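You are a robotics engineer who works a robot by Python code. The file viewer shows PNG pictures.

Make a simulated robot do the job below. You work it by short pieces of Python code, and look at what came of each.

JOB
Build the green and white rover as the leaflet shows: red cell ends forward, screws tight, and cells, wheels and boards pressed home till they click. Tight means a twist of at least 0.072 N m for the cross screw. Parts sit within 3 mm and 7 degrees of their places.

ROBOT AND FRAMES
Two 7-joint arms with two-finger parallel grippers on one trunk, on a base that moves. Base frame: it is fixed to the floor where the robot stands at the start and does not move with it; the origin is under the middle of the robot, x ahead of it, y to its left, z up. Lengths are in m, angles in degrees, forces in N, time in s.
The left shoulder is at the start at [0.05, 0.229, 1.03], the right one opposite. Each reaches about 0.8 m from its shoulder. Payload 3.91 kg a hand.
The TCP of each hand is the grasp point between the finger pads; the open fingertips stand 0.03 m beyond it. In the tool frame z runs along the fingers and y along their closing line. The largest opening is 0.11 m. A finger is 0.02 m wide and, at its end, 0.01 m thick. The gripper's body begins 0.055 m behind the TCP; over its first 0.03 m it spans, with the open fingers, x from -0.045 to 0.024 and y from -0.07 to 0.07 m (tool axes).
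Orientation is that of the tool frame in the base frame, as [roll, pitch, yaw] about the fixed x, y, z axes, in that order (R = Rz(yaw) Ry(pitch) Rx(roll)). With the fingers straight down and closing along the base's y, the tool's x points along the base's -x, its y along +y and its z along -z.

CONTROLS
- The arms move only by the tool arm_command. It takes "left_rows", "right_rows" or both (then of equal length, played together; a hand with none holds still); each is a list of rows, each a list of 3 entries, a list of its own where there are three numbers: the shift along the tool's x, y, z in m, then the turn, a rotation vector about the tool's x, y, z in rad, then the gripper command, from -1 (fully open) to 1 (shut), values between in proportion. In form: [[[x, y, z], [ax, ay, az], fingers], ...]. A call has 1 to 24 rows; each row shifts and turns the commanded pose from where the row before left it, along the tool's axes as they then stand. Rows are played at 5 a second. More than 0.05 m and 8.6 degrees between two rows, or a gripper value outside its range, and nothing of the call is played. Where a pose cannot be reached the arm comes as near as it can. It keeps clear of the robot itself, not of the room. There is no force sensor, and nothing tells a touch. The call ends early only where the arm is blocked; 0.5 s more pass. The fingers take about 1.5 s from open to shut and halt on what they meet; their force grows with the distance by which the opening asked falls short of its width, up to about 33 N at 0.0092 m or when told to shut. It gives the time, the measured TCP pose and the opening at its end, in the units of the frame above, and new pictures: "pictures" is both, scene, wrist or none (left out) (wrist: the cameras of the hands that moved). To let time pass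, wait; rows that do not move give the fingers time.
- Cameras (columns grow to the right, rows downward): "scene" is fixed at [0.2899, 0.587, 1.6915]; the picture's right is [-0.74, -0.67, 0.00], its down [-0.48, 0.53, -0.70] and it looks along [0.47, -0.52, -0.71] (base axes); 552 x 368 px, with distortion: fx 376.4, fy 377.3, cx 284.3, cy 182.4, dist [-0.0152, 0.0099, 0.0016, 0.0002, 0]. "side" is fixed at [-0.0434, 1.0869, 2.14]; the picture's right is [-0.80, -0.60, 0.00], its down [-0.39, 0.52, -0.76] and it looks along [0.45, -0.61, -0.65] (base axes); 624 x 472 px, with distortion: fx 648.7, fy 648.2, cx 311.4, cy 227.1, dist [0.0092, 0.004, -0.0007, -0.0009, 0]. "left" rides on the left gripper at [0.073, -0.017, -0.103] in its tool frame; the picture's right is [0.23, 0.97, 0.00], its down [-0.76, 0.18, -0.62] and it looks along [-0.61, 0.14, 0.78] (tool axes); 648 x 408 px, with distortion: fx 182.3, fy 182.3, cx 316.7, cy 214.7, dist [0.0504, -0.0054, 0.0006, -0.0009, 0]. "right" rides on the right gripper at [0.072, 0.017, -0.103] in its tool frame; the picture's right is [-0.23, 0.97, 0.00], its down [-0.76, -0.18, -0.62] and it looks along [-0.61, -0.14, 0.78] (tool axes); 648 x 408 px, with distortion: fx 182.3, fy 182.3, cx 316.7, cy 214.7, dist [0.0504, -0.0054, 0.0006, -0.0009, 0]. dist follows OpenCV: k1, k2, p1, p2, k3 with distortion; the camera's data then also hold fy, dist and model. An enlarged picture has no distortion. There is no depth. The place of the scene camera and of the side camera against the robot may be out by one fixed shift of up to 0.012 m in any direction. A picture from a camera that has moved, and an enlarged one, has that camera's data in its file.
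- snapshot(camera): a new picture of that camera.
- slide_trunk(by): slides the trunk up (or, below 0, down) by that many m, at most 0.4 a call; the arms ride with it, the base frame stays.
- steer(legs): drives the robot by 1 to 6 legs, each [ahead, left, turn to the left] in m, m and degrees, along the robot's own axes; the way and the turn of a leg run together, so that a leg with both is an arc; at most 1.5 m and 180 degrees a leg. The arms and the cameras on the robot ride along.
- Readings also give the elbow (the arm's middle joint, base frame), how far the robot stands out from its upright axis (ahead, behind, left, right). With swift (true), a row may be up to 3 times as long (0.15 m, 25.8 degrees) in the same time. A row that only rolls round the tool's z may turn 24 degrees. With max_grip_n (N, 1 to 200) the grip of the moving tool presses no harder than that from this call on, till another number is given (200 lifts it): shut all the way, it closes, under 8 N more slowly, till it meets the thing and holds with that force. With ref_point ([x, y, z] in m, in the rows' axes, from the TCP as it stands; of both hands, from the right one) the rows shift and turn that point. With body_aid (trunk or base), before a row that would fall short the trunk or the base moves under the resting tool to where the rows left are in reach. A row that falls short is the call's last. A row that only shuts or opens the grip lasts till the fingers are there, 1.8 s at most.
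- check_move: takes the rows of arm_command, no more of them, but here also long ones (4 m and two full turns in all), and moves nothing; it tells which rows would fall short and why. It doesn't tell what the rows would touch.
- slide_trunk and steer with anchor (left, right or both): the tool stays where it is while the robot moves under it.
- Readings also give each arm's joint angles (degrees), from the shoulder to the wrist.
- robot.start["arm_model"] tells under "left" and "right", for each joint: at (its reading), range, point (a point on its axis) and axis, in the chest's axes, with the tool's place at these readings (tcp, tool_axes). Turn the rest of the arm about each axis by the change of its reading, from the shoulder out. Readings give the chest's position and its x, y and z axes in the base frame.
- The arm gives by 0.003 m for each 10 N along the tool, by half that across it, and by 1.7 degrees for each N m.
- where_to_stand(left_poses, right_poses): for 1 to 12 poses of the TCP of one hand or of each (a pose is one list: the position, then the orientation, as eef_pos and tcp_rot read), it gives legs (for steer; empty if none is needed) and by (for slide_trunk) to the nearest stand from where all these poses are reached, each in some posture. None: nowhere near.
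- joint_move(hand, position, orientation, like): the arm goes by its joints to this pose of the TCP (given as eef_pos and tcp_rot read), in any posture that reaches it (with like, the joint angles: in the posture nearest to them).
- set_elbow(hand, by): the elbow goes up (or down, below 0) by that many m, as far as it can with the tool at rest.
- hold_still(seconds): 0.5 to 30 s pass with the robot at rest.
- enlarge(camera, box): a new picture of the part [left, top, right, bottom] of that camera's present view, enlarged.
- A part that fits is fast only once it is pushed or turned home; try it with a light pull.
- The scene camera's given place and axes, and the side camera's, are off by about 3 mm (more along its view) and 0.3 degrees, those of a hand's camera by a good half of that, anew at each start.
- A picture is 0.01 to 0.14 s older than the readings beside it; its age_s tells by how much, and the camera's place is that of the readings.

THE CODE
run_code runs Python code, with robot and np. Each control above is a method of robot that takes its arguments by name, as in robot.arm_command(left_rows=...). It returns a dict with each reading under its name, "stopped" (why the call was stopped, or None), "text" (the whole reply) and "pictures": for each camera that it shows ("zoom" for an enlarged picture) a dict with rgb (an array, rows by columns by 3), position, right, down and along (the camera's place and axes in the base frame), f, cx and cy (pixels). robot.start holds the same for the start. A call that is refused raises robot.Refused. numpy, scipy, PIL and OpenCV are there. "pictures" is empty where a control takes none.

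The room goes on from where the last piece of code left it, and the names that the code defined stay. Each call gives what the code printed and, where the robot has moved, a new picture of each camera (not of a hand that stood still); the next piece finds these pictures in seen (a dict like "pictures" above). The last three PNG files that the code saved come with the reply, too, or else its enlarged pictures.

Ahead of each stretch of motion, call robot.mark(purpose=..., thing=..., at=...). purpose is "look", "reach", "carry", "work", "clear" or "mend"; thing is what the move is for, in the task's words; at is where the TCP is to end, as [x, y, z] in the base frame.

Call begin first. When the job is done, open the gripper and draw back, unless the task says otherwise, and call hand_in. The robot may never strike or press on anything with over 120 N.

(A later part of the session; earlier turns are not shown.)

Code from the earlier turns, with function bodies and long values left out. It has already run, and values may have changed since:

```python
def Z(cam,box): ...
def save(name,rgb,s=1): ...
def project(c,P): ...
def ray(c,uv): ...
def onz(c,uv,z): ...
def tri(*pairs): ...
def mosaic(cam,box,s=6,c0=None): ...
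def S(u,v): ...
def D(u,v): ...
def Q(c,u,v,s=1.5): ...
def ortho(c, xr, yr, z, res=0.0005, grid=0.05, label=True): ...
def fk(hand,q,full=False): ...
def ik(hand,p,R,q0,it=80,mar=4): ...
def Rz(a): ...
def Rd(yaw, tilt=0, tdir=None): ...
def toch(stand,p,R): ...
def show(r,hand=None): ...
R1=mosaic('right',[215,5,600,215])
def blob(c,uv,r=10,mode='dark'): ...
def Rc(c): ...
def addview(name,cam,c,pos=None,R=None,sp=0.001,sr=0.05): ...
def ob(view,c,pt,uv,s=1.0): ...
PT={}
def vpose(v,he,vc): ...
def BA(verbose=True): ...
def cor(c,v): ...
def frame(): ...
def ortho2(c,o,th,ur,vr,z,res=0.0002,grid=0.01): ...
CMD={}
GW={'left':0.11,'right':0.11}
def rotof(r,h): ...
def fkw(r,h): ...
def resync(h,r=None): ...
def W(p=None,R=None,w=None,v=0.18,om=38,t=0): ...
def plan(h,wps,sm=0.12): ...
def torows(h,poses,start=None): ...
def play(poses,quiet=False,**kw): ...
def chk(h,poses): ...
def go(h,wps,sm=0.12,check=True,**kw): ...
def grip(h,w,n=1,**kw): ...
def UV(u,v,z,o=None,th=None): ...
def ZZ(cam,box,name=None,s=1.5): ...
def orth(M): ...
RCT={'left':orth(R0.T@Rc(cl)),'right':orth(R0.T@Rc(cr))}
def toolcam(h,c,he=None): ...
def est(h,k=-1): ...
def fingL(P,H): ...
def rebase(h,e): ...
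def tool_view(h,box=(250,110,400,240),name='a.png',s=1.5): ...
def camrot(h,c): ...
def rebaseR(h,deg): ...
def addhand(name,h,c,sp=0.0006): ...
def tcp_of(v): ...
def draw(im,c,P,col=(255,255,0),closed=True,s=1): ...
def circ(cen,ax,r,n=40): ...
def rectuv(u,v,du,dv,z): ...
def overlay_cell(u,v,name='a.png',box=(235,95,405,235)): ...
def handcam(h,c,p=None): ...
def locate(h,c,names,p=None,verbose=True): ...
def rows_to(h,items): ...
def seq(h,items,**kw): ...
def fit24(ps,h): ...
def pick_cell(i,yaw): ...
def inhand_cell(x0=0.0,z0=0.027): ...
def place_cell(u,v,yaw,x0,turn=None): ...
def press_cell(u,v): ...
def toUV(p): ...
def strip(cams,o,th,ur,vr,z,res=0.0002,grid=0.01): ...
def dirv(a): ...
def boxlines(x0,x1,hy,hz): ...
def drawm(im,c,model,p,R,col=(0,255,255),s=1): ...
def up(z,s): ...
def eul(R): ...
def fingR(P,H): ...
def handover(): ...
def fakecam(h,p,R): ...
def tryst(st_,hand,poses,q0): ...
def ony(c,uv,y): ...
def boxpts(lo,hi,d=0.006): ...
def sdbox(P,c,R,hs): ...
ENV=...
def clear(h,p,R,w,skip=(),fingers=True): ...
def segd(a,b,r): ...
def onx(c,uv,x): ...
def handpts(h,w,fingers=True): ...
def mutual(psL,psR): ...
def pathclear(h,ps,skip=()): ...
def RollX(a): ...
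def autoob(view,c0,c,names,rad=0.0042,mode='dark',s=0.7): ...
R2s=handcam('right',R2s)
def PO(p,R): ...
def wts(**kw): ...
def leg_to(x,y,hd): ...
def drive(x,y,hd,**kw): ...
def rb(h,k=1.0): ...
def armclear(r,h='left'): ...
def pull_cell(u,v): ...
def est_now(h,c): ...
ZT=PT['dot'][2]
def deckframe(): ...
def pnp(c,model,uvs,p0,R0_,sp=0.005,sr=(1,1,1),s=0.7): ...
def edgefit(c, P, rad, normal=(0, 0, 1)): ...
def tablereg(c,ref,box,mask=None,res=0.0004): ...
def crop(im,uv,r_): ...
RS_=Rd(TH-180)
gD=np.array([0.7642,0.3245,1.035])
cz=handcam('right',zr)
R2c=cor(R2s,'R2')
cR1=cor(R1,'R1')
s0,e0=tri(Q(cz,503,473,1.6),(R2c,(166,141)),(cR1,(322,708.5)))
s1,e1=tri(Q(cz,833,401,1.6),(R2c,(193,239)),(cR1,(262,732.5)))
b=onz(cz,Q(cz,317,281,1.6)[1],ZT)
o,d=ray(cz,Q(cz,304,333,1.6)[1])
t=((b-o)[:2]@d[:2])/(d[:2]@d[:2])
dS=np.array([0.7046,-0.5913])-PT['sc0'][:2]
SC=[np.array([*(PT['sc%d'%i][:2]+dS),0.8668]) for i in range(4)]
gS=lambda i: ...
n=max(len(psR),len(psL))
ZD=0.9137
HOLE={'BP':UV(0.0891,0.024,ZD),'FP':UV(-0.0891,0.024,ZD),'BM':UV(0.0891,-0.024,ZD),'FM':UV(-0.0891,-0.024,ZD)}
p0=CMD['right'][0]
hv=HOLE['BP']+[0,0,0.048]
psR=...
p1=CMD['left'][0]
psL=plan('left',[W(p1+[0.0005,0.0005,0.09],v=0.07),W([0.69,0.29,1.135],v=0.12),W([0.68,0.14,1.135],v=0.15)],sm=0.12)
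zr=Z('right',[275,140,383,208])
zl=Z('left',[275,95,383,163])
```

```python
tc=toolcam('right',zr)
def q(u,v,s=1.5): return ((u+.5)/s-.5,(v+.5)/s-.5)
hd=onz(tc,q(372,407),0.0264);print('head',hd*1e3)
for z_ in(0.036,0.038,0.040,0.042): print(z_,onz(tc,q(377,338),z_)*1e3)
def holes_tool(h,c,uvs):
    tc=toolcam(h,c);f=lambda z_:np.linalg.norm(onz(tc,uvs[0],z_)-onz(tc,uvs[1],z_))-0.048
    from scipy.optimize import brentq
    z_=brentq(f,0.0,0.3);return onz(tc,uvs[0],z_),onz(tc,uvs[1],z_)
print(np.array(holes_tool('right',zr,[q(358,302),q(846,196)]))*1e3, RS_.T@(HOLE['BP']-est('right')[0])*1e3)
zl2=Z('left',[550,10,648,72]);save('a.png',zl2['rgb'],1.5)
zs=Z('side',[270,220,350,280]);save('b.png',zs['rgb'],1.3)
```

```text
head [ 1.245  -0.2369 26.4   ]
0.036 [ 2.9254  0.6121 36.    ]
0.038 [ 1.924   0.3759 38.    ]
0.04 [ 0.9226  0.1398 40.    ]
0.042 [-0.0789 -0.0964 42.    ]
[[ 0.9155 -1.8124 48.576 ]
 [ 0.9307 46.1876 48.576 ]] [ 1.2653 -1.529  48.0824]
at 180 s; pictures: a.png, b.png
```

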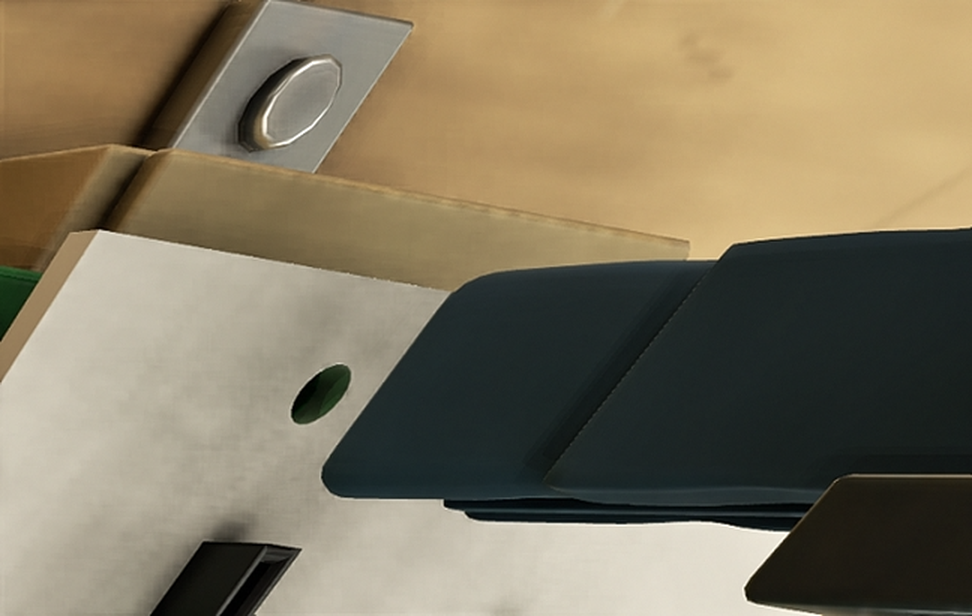

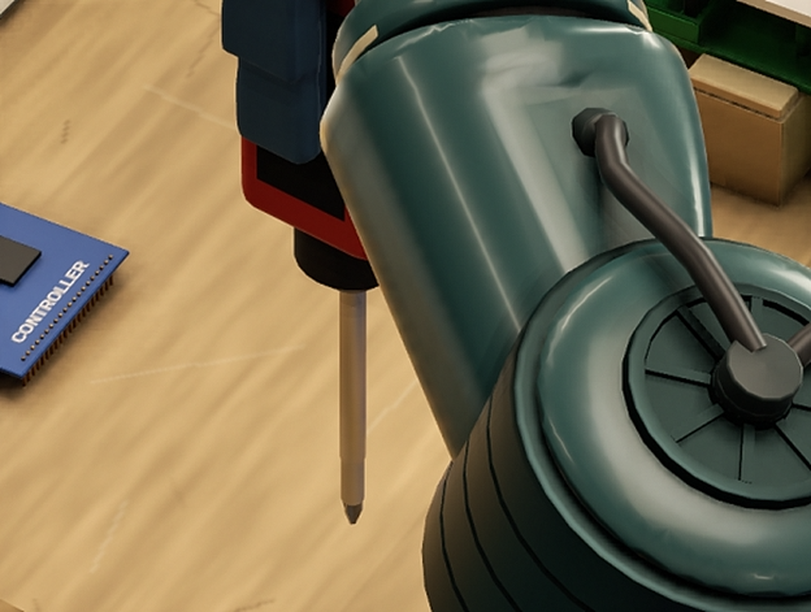

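```python
cl_=handcam('left',zl);cs_=cor(zs,'D');tipw,e_=tri(Q(cl_,367,349),Q(cs_,353,523,1.3));pl,Rl=est('left');Rl=orth(Rc(zl)@RCT['left'].T)
TIP=Rl.T@(tipw-pl);print('tip',tipw,e_,TIP*1e3)
print('shaft top',Rl.T@(onx(cs_,Q(cs_,353,291,1.3)[1],pl[0])-pl)*1e3,'tip on the axis',Rl.T@(onx(cs_,Q(cs_,353,523,1.3)[1],pl[0])-pl)*1e3,Rl.T@(ony(cs_,Q(cs_,353,523,1.3)[1],pl[1])-pl)*1e3)
p,R=CMD['right'];d=R@np.array([-0.0003,-0.0018,0])
r=go('right',[W(p+d+[0,0,-0.005],v=0.015),W(p+d+[0,0,-0.015],v=0.01)],sm=0.08,check=False)
zr=Z('right',[275,140,383,208]);save('b.png',zr['rgb'],1.5)
```

```text
tip [0.6793 0.1398 0.9552] [0.0006827183797737748, 0.0006827183797738066] [ -1.0038   0.0504 178.7249]
shaft top [-0.4626  0.0078 98.9037] tip on the axis [ -0.8389  -0.8129 178.4202] [ -0.0796   0.1881 179.67  ]
r n=9 t=182 cmd [ 0.8328 -0.1645  0.9467] err [-1.8 -1.2  1.7] [-1.3 -1.2  2.3] [-2.3 -1.8  0.9] rot [-0.   -0.   -0.12] w=7.9 [85, 2, -97, 66, -92, 81, 58]
at 182 s; pictures: scene, right, side, b.png
```

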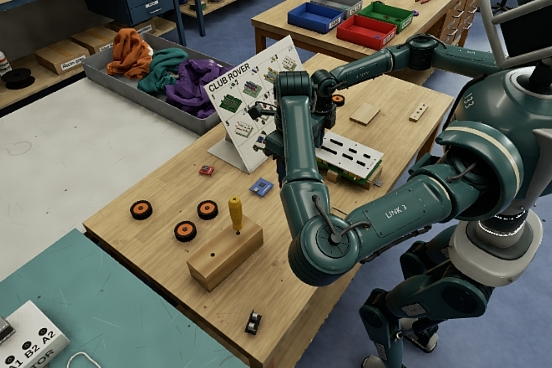

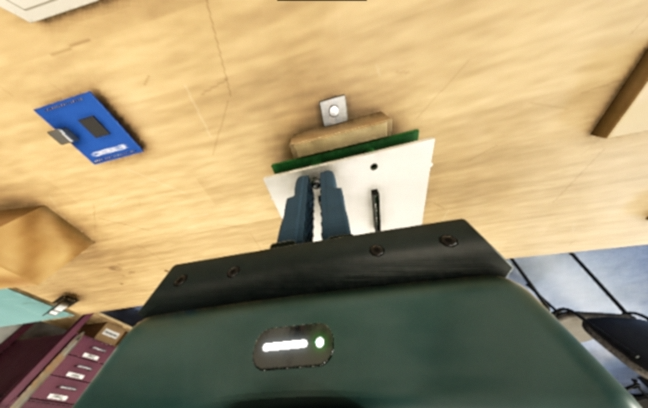

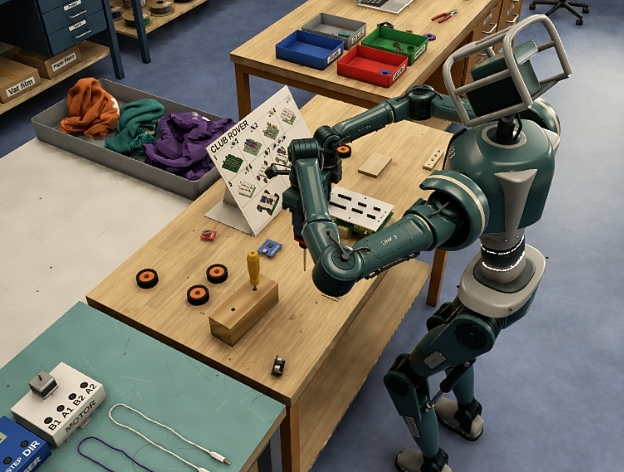

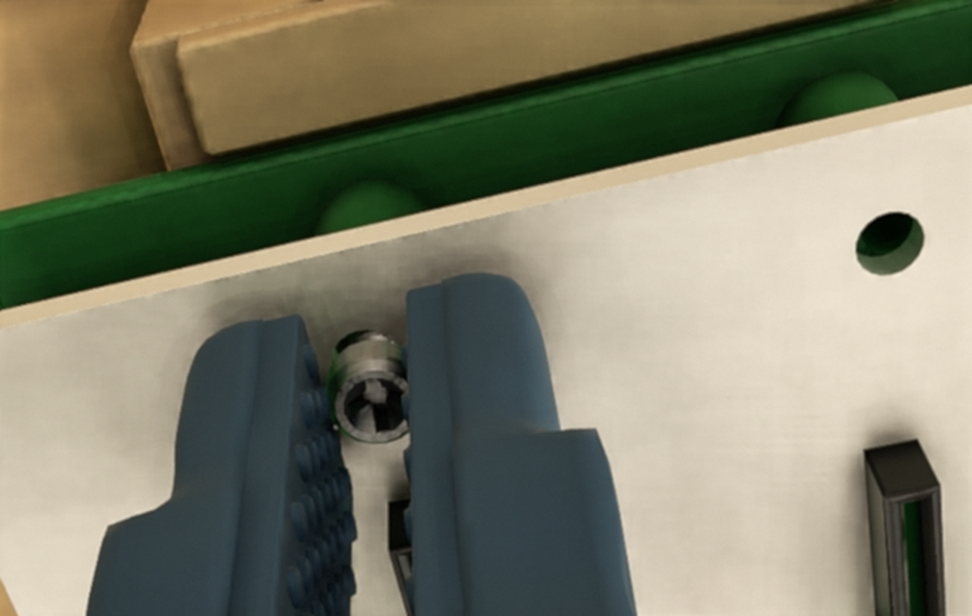

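```python
p,R=CMD['right']
robot.mark(purpose="clear",thing="screw",at=(p+[0,0,0.016]).tolist())
r=seq('right',[0.016,[W(p+[0,0,0.016],v=0.05)]])
zr=Z('right',[275,140,383,208]);save('b.png',zr['rgb'],1.5)
zl2=Z('left',[550,10,648,72]);save('a.png',zl2['rgb'],1.2)
```

```text
r n=4 t=183 cmd [ 0.8328 -0.1645  0.9627] err [-1.8 -0.8  1.2] [-0.4 -0.4  2.6] [-2.1 -1.   2. ] rot [ 0.1   0.01 -0.12] w=15.8 [86, 2, -96, 67, -91, 83, 58]
at 183 s; pictures: scene, right, side, b.png, a.png
```

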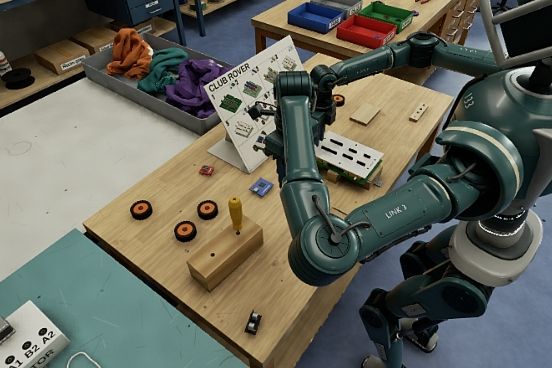

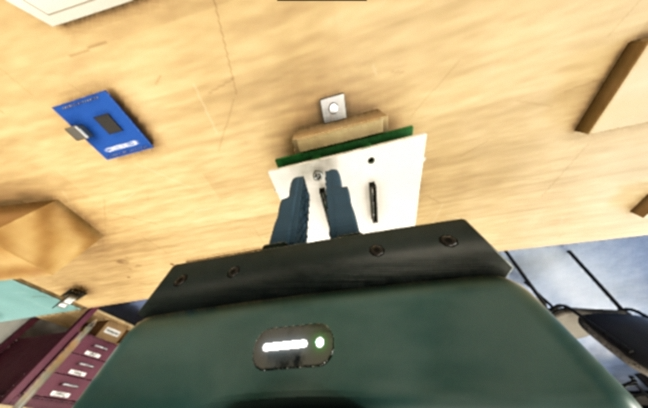

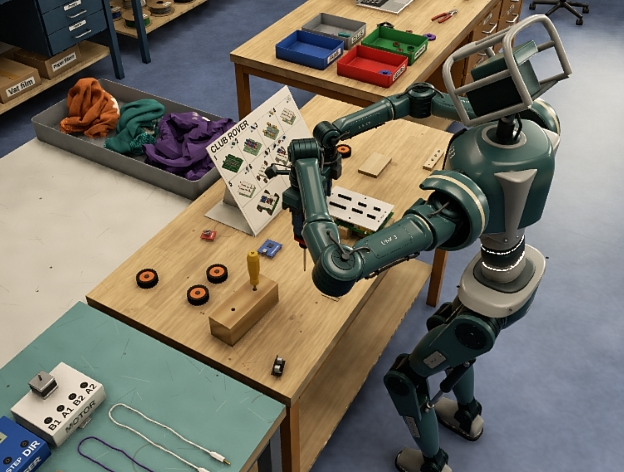

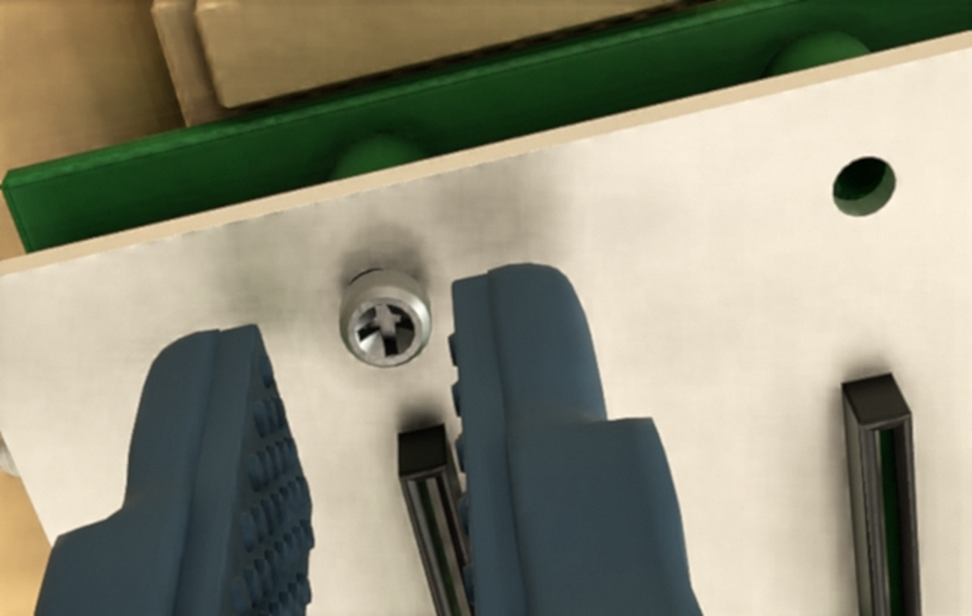

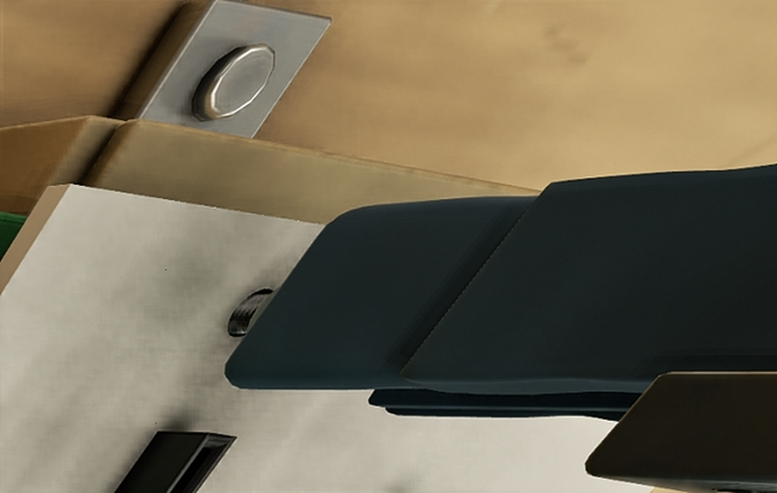

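```python
def fetch_screw(i,name,first_lift=0.0):
    robot.mark(purpose="reach",thing="screw",at=gS(i).tolist())
    p0=CMD['right'][0];g=gS(i)
    it=[0.016] if first_lift else []
    ps=rows_to('right',it) if it else []
    GW['right']=0.016
    ps+=plan('right',([W(p0+[0,0,first_lift],v=0.08)] if first_lift else [])+[W([p0[0]-0.005,p0[1]-0.03,0.985],v=0.16),W(g+[0,0.03,0.065],v=0.22),W(g+[0,0,0.02],v=0.14),W(g,v=0.035)],sm=0.1)
    ps+=[(ps[-1][0],ps[-1][1],0.0)]
    r=play({'right':ps})
    if not 0.007<r['right_width']<0.0088: raise RuntimeError('no screw')
    robot.mark(purpose="carry",thing="screw",at=(HOLE[name]+[0,0,0.035]).tolist())
    p0=CMD['right'][0];hv=HOLE[name]+[0,0,0.047]
    r=go('right',[W(p0+[0,0,0.016],v=0.04),W(p0+[0.0,0.04,0.08],v=0.16),W(hv+[0,-0.02,0.025],v=0.22),W(hv,v=0.06)],sm=0.12,check=False)
    z=Z('right',[250,140,385,208]);save('b.png',z['rgb'],1.8);return z
rb('right')
zr=fetch_screw(1,'BM')
```

```text
r n=18 t=187 cmd [ 0.7075 -0.621   0.8927] err [1.4 0.2 1.2] [ 2.4 -0.3  1.9] [1.4 0.4 0.7] rot [-0.06 -0.41  0.08] w=7.8 [80, 78, -103, 105, -98, 68, 21]
r n=18 t=192 cmd [ 0.8385 -0.214   0.9607] err [1.7 1.1 0.3] [ 2.   0.4 -0.1] [ 0.1  1.2 -0.8] rot [-0.16 -0.42  0.08] w=7.7 [87, 9, -98, 72, -91, 81, 56]
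at 191 s; pictures: scene, right, side, b.png
```

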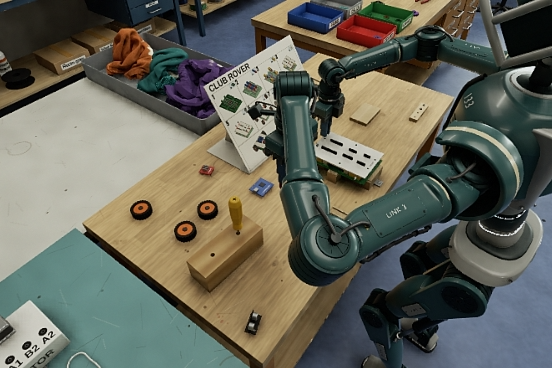

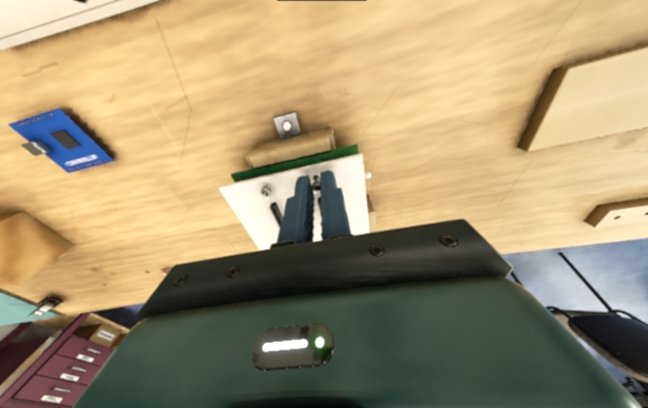

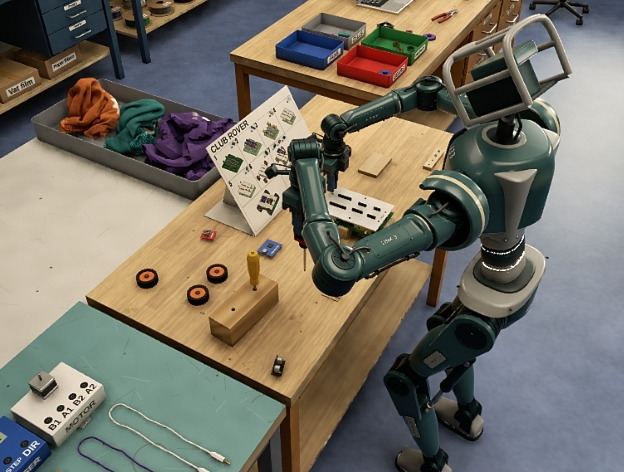

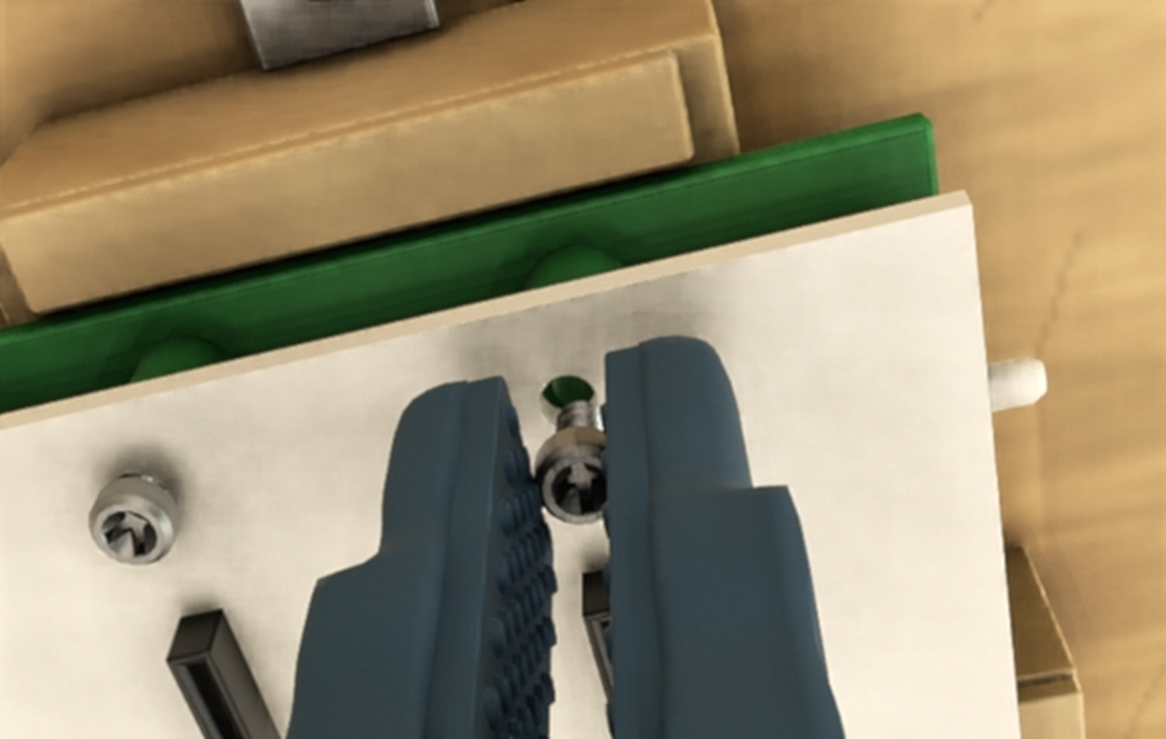

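```python
def set_screw(z,name,head,tip,hole,zh,s=1.8):
    tc=toolcam('right',z);hd=onz(tc,q(*head,s),zh);tp=onz(tc,q(*tip,s),zh+0.0131)
    zt=est('right')[0][2]-ZD+0.0004;ho=onz(tc,q(*hole,s),zt);print('head',hd*1e3,'tip',tp*1e3,'hole',ho*1e3)
    d=ho-np.array([(hd[0]+tp[0])/2,0,zh+0.0131]);p,R=CMD['right'];dl=R@[d[0],d[1],0];print('move',d*1e3)
    r=go('right',[W(p+dl+[0,0,-d[2]+0.003],v=0.015),W(p+dl+[0,0,-d[2]-0.0055],v=0.01)],sm=0.08,check=False)
    z=Z('right',[275,140,383,208]);save('b.png',z['rgb'][120:360,150:400],2.5)
set_screw(zr,'BM',(576,488),(580,423),(568,401),0.0272)
```

```text
head [-1.6665 -0.53   27.2   ] tip [-1.9287 -0.1875 40.3   ] hole [-2.7338 -1.6532 47.1958]
move [-0.9363 -1.6532  6.8958]
r n=7 t=193 cmd [ 0.8374 -0.2125  0.9483] err [ 0.9 -0.9 -0.1] [ 1.3 -1.2  0.5] [-0.3 -0.8 -0.7] rot [-0.16 -0.42  0.08] w=7.7 [86, 9, -98, 72, -92, 80, 56]
at 193 s; pictures: scene, right, side, b.png
```

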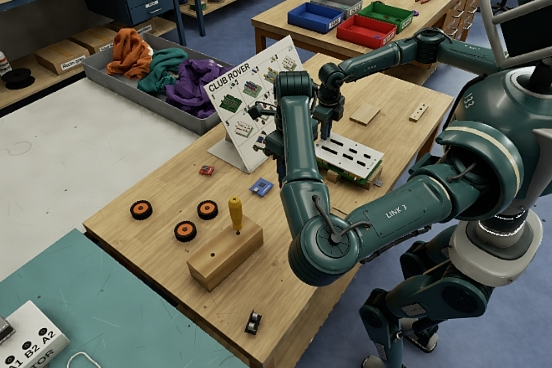

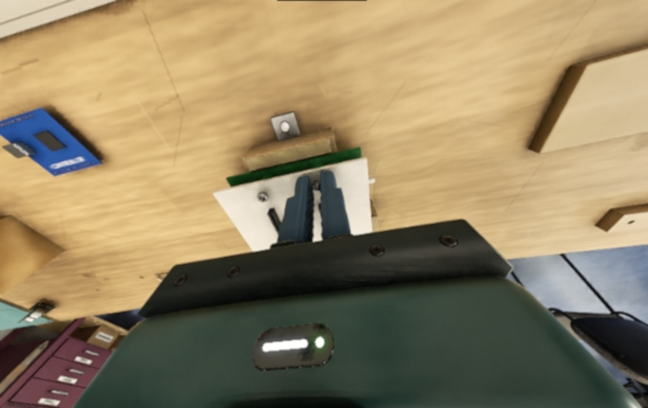

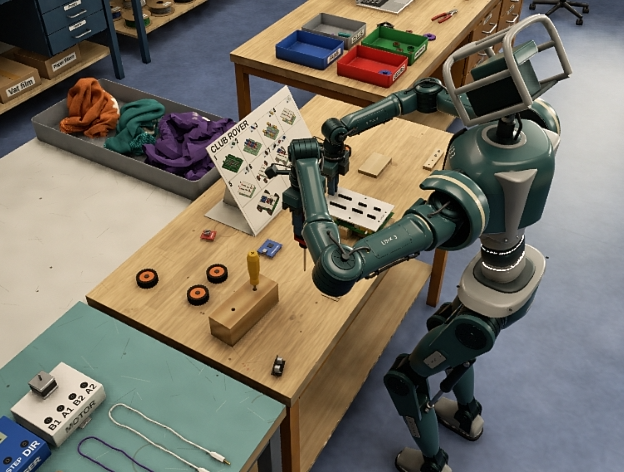

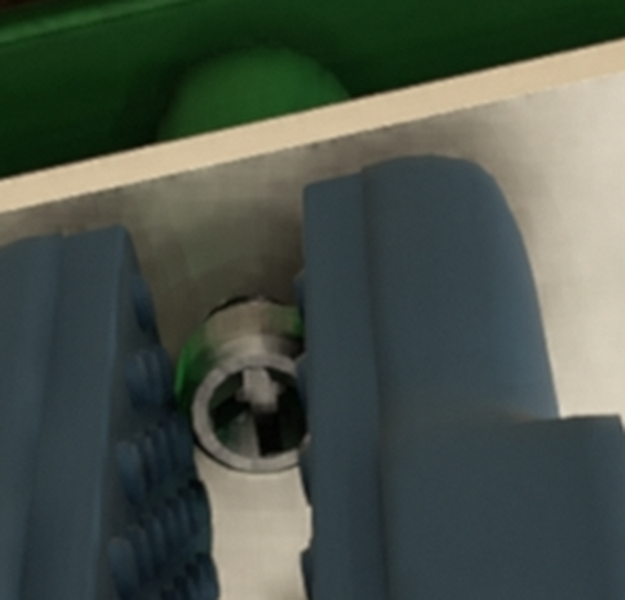

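```python
rb('right')
zr=fetch_screw(2,'FP',first_lift=0.018)
```

```text
r n=20 t=198 cmd [ 0.7109 -0.6509  0.8927] err [1.  0.8 1.3] [1.8 0.3 1.4] [-0.5  0.8  0.9] rot [-0.07 -0.31  0.08] w=7.8 [80, 80, -103, 101, -96, 68, 16]
r n=19 t=202 cmd [ 0.6562 -0.1856  0.9607] err [ 0.1  0.  -0.6] [ 0.8 -1.4 -0.7] [-1.  -0.3 -1.7] rot [-0.09 -0.11 -0.02] w=7.7 [86, 12, -98, 111, -97, 83, 93]
at 202 s; pictures: scene, right, side, b.png
```

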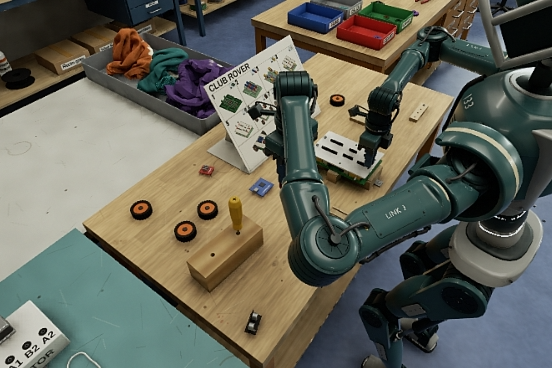

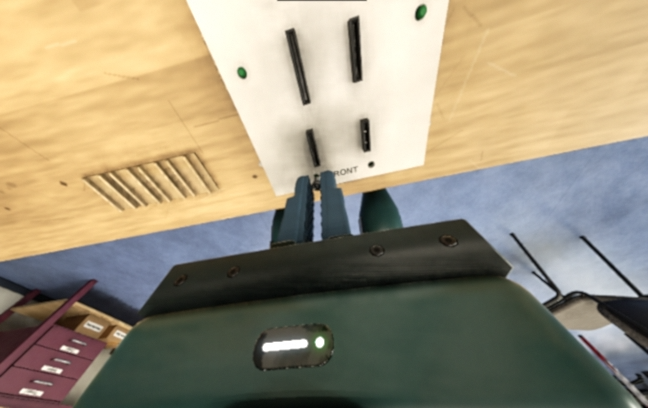

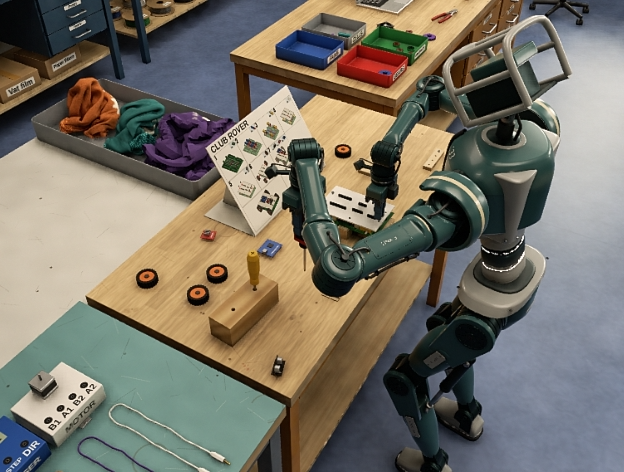

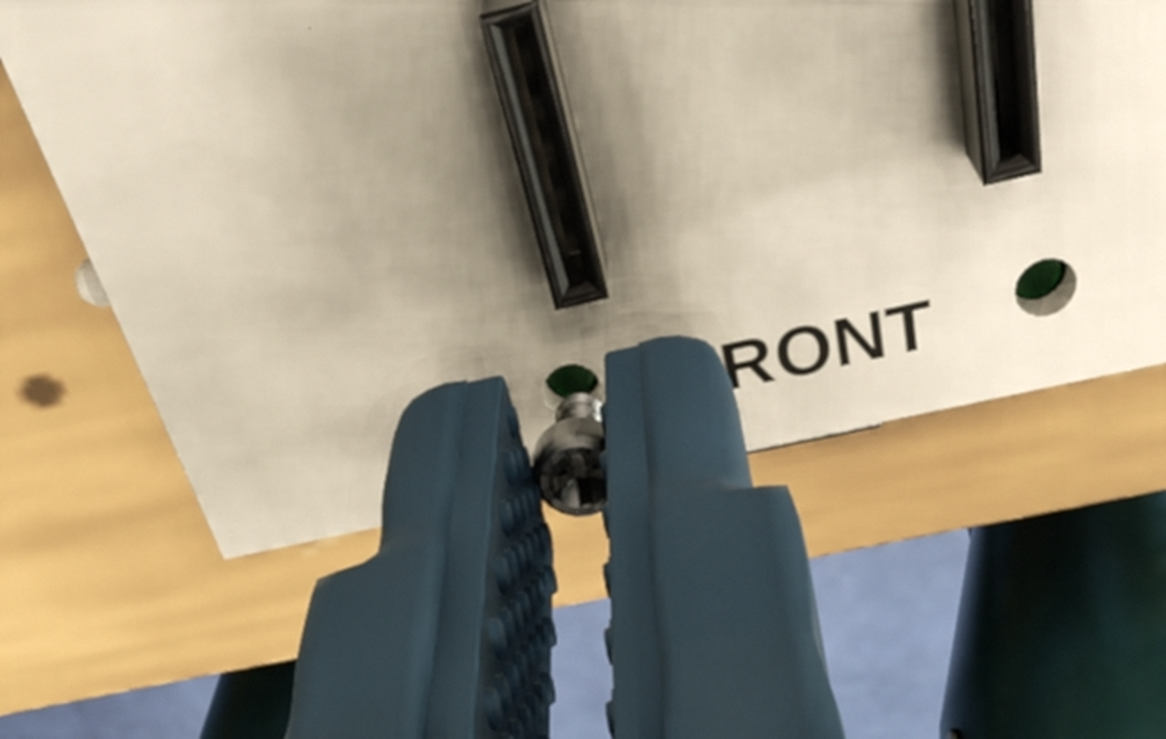

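```python
print(np.array(holes_tool('right',zr,[q(572,390,1.8),q(1046,287,1.8)]))*1e3)
set_screw(zr,'FP',(575,480),(580,414),(572,390),0.0271)
```

```text
[[-0.8679 -0.7776 45.7072]
 [-0.7137 47.2222 45.7072]]
head [-0.752  -0.4108 27.1   ] tip [-0.8996  0.0529 40.2   ] hole [-1.2053 -0.8594 46.3908]
move [-0.3795 -0.8594  6.1908]
r n=7 t=204 cmd [ 0.6557 -0.1848  0.949 ] err [-0.3 -0.1 -0.7] [ 1.  -1.  -0.3] [-0.5 -1.  -0. ] rot [-0.09 -0.11  0.08] w=7.7 [86, 12, -101, 110, -98, 80, 93]
at 204 s; pictures: scene, right, side, b.png
```

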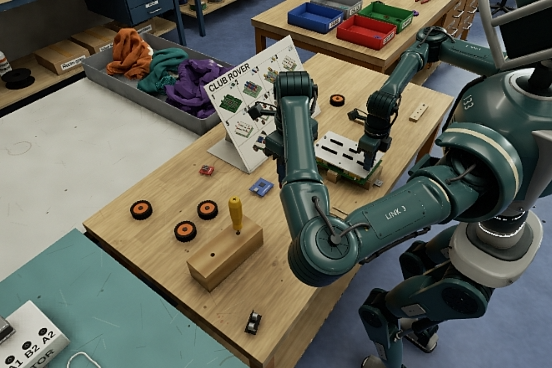

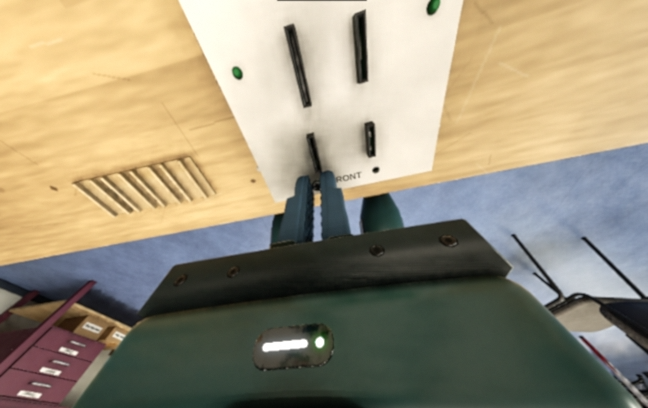

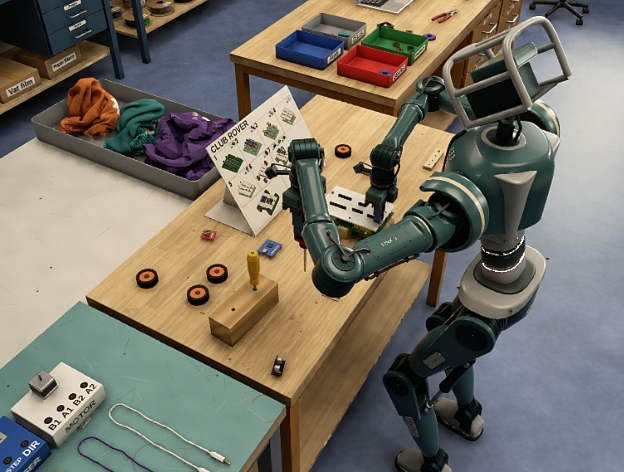

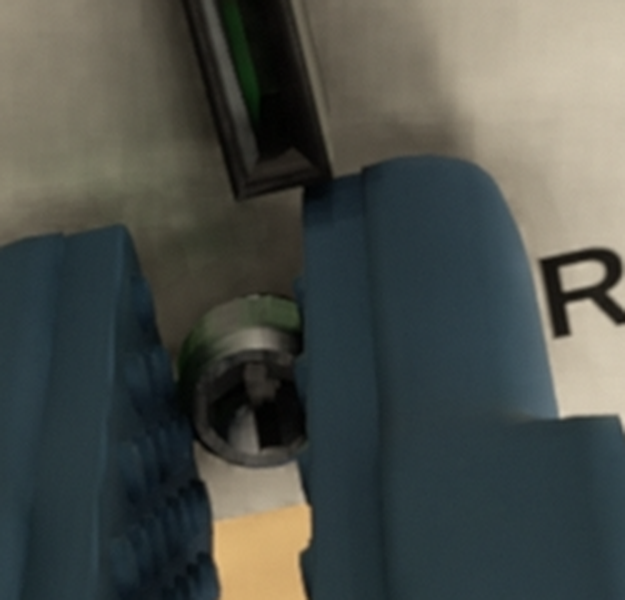

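```python
zr=fetch_screw(3,'FM',first_lift=0.018)
```

```text
r n=21 t=209 cmd [ 0.714  -0.6808  0.8927] err [-0.3  2.   1.8] [0.9 2.5 0.9] [0.8 0.4 1.1] rot [ 0.01 -0.1  -0.02] w=7.8 [78, 80, -101, 96, -94, 68, 9]
r n=18 t=213 cmd [ 0.6614 -0.2333  0.9607] err [ 1.4  0.8 -0.8] [1.1 0.6 0.3] [ 0.7  0.4 -1.8] rot [-0.09 -0.11 -0.02] w=7.7 [87, 21, -100, 117, -97, 82, 89]
at 213 s; pictures: scene, right, side, b.png
```

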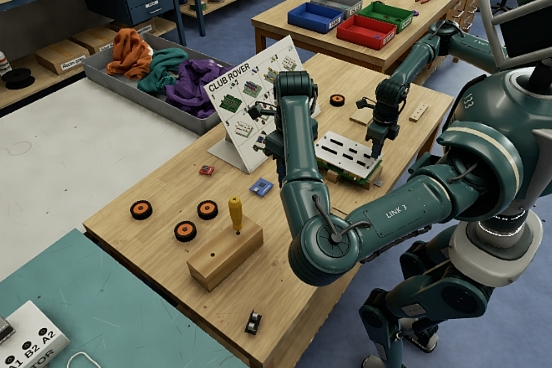

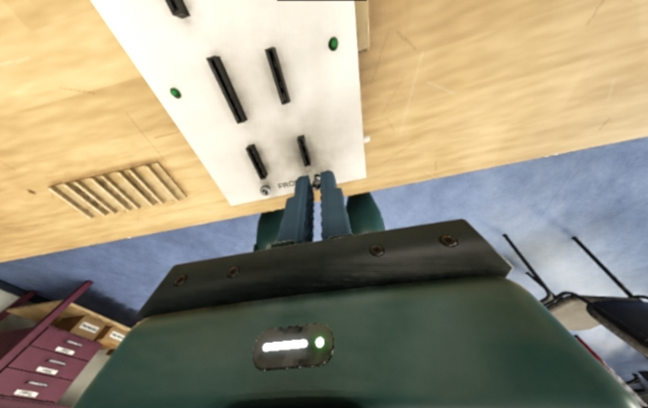

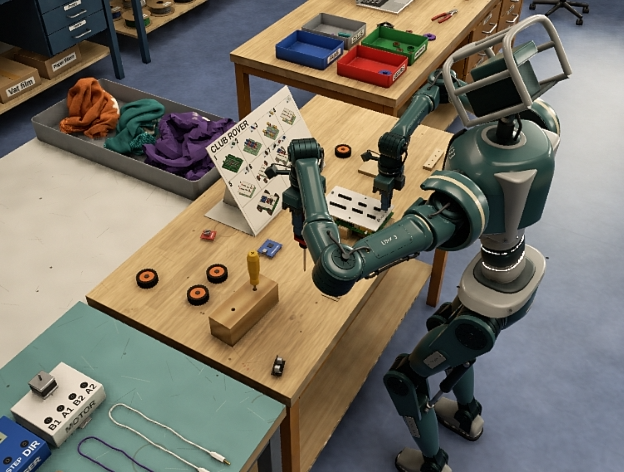

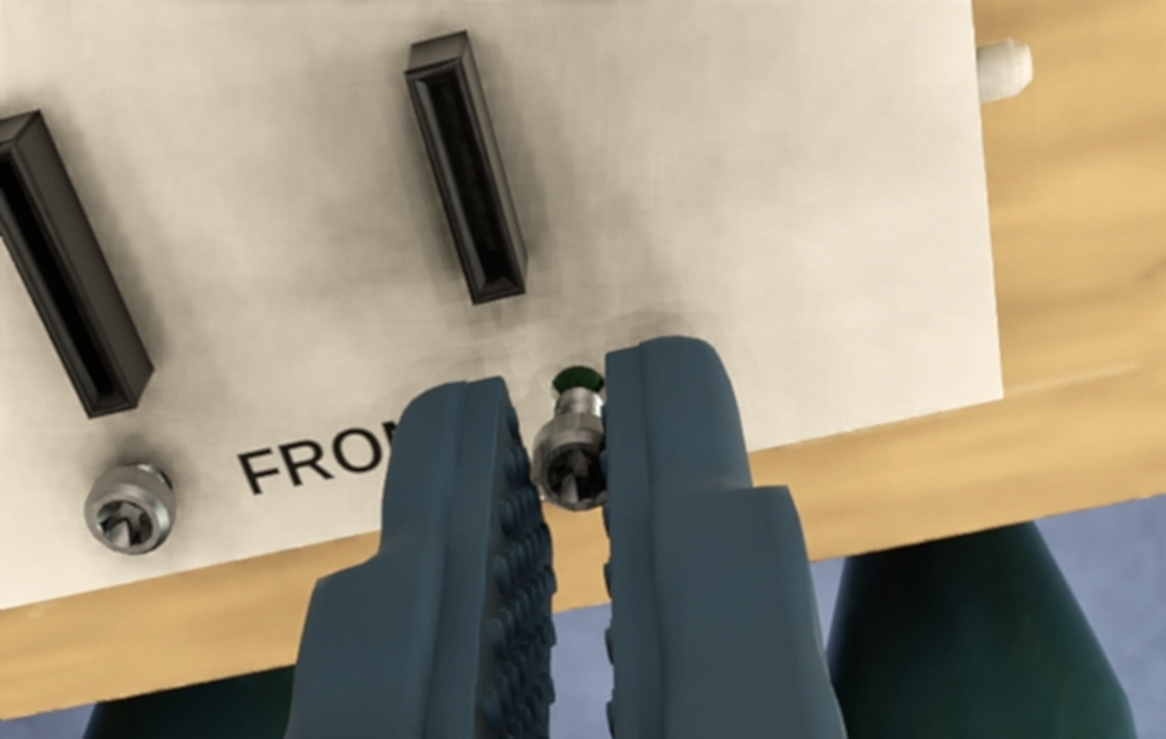

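```python
set_screw(zr,'FM',(574,475),(579,408),(578,392),0.0271)
```

```text
head [-0.2112 -0.3793 27.1   ] tip [-0.2297  0.1069 40.2   ] hole [-1.6963 -0.3376 46.6489]
move [-1.4759 -0.3376  6.4489]
r n=7 t=214 cmd [ 0.6599 -0.2332  0.9488] err [-0.1  0.8 -0.8] [0.7 0.7 0.2] [-0.9  0.6  0. ] rot [ 0.02 -0.2  -0.02] w=7.7 [86, 21, -101, 117, -99, 81, 90]
at 214 s; pictures: scene, right, side, b.png
```

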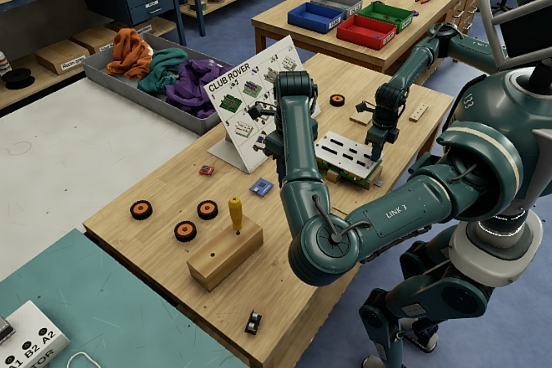

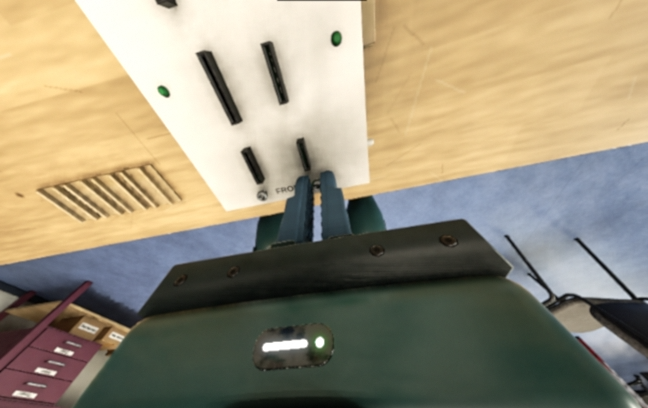

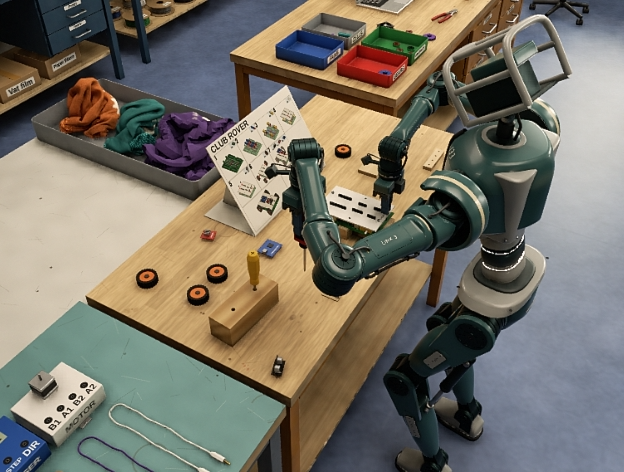

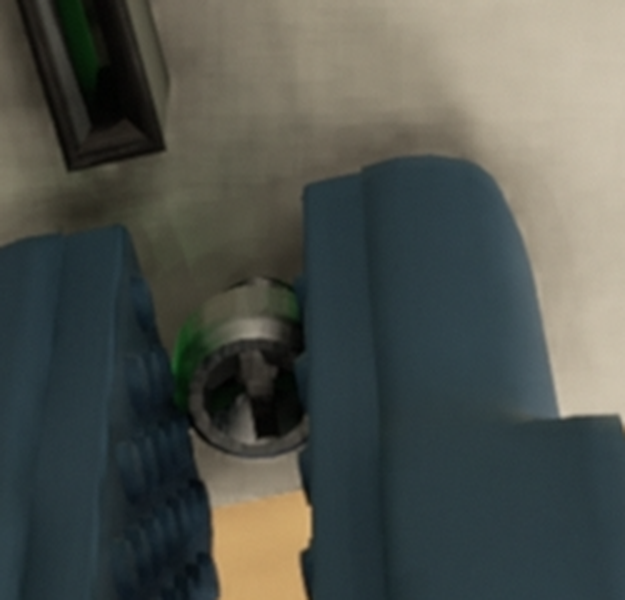

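```python
import inspect
cs=robot.snapshot(camera='side')['pictures']['side']; save('a.png',cs['rgb'],1.6)
cl=robot.snapshot(camera='left')['pictures']['left']; save('b.png',cl['rgb'],1.6)
cr=robot.snapshot(camera='right')['pictures']['right']; save('c.png',cr['rgb'],1.6)
print(ENV)
```

```text
{'leaflet': (array([ 1.0452, -0.1749,  0.9809]), array([[ 0.0884,  0.498 , -0.8626],
       [-0.9961,  0.0442, -0.0765],
       [ 0.    ,  0.866 ,  0.5   ]]), array([0.21 , 0.15 , 0.003])), 'red': (array([0.766, 0.326, 1.01 ]), array([[1., 0., 0.],
       [0., 1., 0.],
       [0., 0., 1.]]), array([0.024, 0.024, 0.07 ])), 'yellow': (array([0.766, 0.241, 0.985]), array([[1., 0., 0.],
       [0., 1., 0.],
       [0., 0., 1.]]), array([0.015, 0.015, 0.065])), 'block': (array([0.766, 0.283, 0.884]), array([[1., 0., 0.],
       [0., 1., 0.],
       [0., 0., 1.]]), array([0.036, 0.096, 0.035])), 'table': (array([ 0.88 , -0.18 ,  0.799]), array([[ 0.9945, -0.1045,  0.    ],
       [ 0.1045,  0.9945,  0.    ],
       [ 0.    ,  0.    ,  1.    ]]), array([0.31, 0.65, 0.05])), 'rover': (array([ 0.7473, -0.1997,  0.88  ]), array([[ 0.9941, -0.1084,  0.    ],
       [ 0.1084,  0.9941,  0.    ],
       [ 0.    ,  0.    ,  1.    ]]), array([0.1  , 0.066, 0.036]))}
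at 214 s; pictures: a.png, b.png, c.png
```

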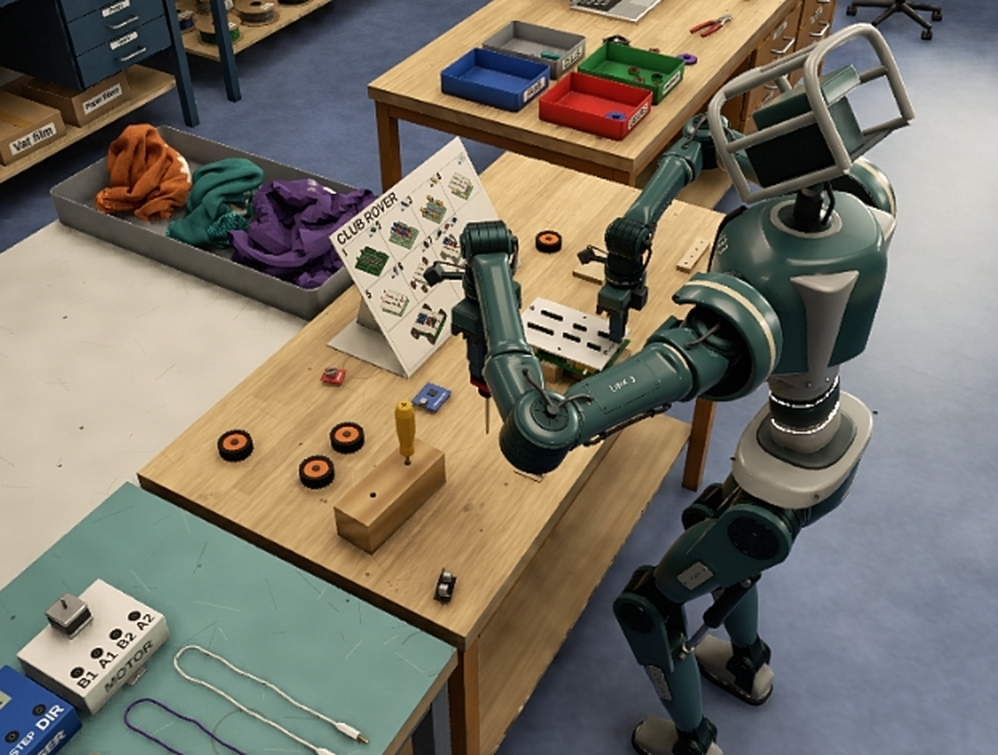

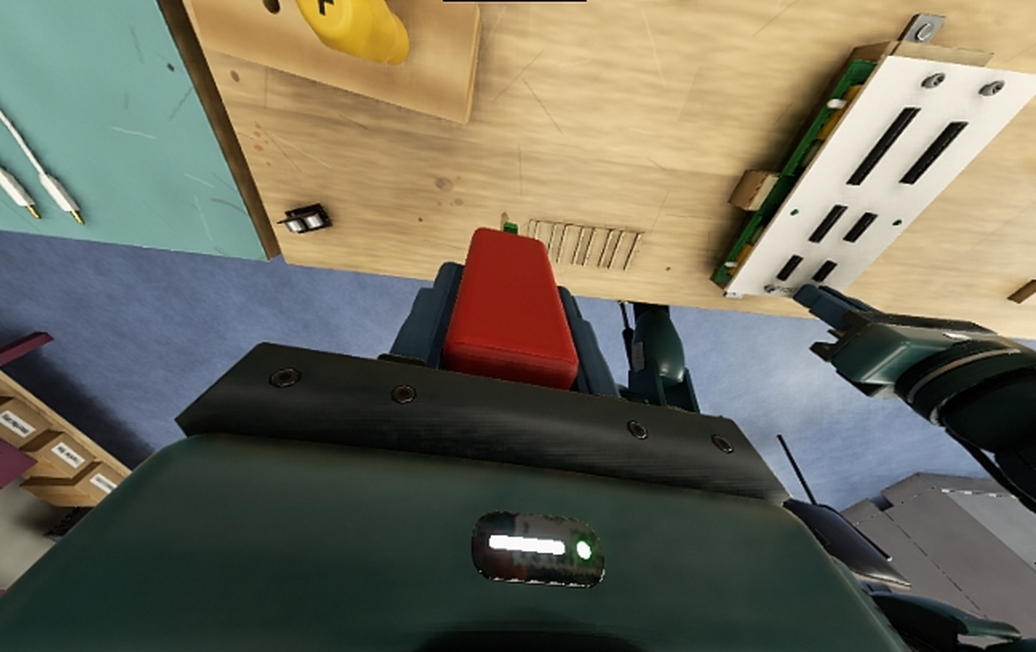

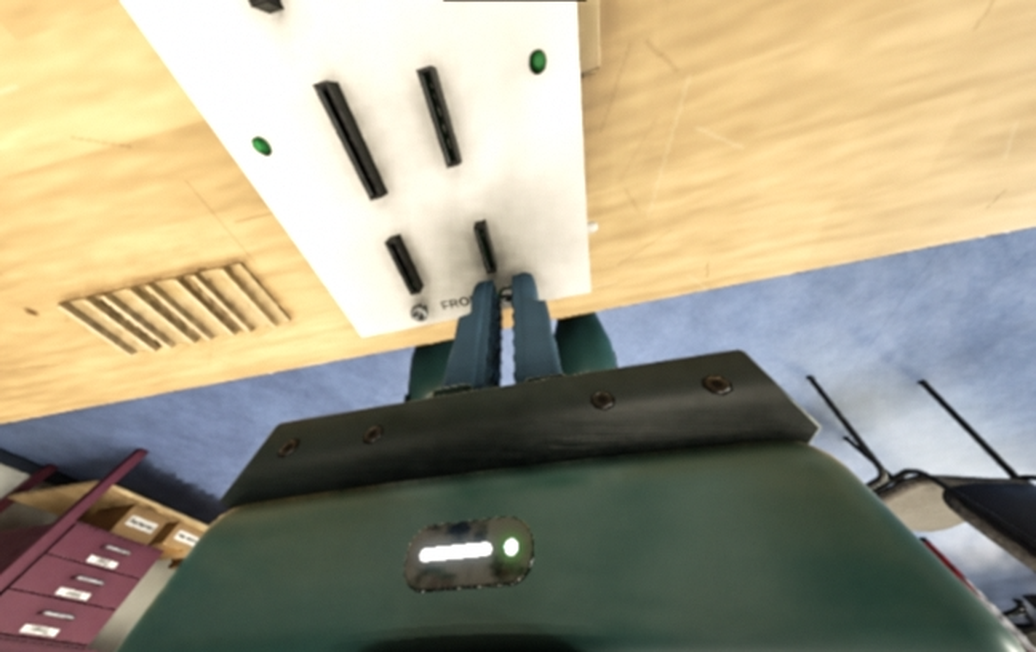

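```python
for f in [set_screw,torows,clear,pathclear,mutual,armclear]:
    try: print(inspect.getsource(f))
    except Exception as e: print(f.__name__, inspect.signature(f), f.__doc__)
import os
print([x for x in os.listdir('.') if x.endswith('png')])
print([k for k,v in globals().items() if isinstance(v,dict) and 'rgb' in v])
cs=robot.snapshot(camera='scene')['pictures']['scene']; save('a.png',cs['rgb'],2)
```

```text
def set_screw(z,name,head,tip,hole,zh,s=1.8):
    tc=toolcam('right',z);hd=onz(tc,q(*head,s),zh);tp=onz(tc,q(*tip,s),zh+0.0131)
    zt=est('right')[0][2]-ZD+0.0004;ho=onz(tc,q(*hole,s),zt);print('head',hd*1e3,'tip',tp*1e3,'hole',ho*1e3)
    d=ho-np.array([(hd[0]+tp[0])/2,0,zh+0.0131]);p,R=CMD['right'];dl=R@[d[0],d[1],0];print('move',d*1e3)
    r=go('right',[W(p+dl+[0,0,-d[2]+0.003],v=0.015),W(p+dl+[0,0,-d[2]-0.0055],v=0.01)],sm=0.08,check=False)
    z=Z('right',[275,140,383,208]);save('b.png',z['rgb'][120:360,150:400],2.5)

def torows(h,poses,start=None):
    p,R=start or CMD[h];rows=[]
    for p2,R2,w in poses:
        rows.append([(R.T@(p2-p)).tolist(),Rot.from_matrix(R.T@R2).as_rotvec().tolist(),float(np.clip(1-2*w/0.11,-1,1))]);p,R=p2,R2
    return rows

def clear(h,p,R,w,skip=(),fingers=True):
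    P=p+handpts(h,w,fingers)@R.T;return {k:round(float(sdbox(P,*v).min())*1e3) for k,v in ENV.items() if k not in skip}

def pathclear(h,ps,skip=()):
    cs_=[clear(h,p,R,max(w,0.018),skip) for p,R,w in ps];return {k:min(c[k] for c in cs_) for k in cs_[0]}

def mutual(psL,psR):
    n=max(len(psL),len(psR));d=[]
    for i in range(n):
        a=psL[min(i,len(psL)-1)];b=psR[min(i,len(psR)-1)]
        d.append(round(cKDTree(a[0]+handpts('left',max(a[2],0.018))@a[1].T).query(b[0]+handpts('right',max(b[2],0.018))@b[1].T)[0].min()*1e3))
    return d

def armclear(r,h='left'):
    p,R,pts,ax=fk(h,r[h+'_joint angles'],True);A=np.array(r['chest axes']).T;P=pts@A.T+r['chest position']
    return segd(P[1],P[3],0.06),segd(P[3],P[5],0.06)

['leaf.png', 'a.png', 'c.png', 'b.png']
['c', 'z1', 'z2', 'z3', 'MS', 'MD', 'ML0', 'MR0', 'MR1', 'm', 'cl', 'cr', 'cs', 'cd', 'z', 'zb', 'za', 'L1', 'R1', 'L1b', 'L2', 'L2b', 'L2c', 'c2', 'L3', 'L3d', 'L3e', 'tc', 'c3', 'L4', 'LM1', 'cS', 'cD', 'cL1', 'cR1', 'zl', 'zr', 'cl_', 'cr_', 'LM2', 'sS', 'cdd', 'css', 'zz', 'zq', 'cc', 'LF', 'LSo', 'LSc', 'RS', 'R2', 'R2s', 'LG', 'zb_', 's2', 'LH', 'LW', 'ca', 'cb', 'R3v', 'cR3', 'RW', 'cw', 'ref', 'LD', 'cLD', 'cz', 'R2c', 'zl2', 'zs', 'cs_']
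at 214 s; pictures: a.png
```

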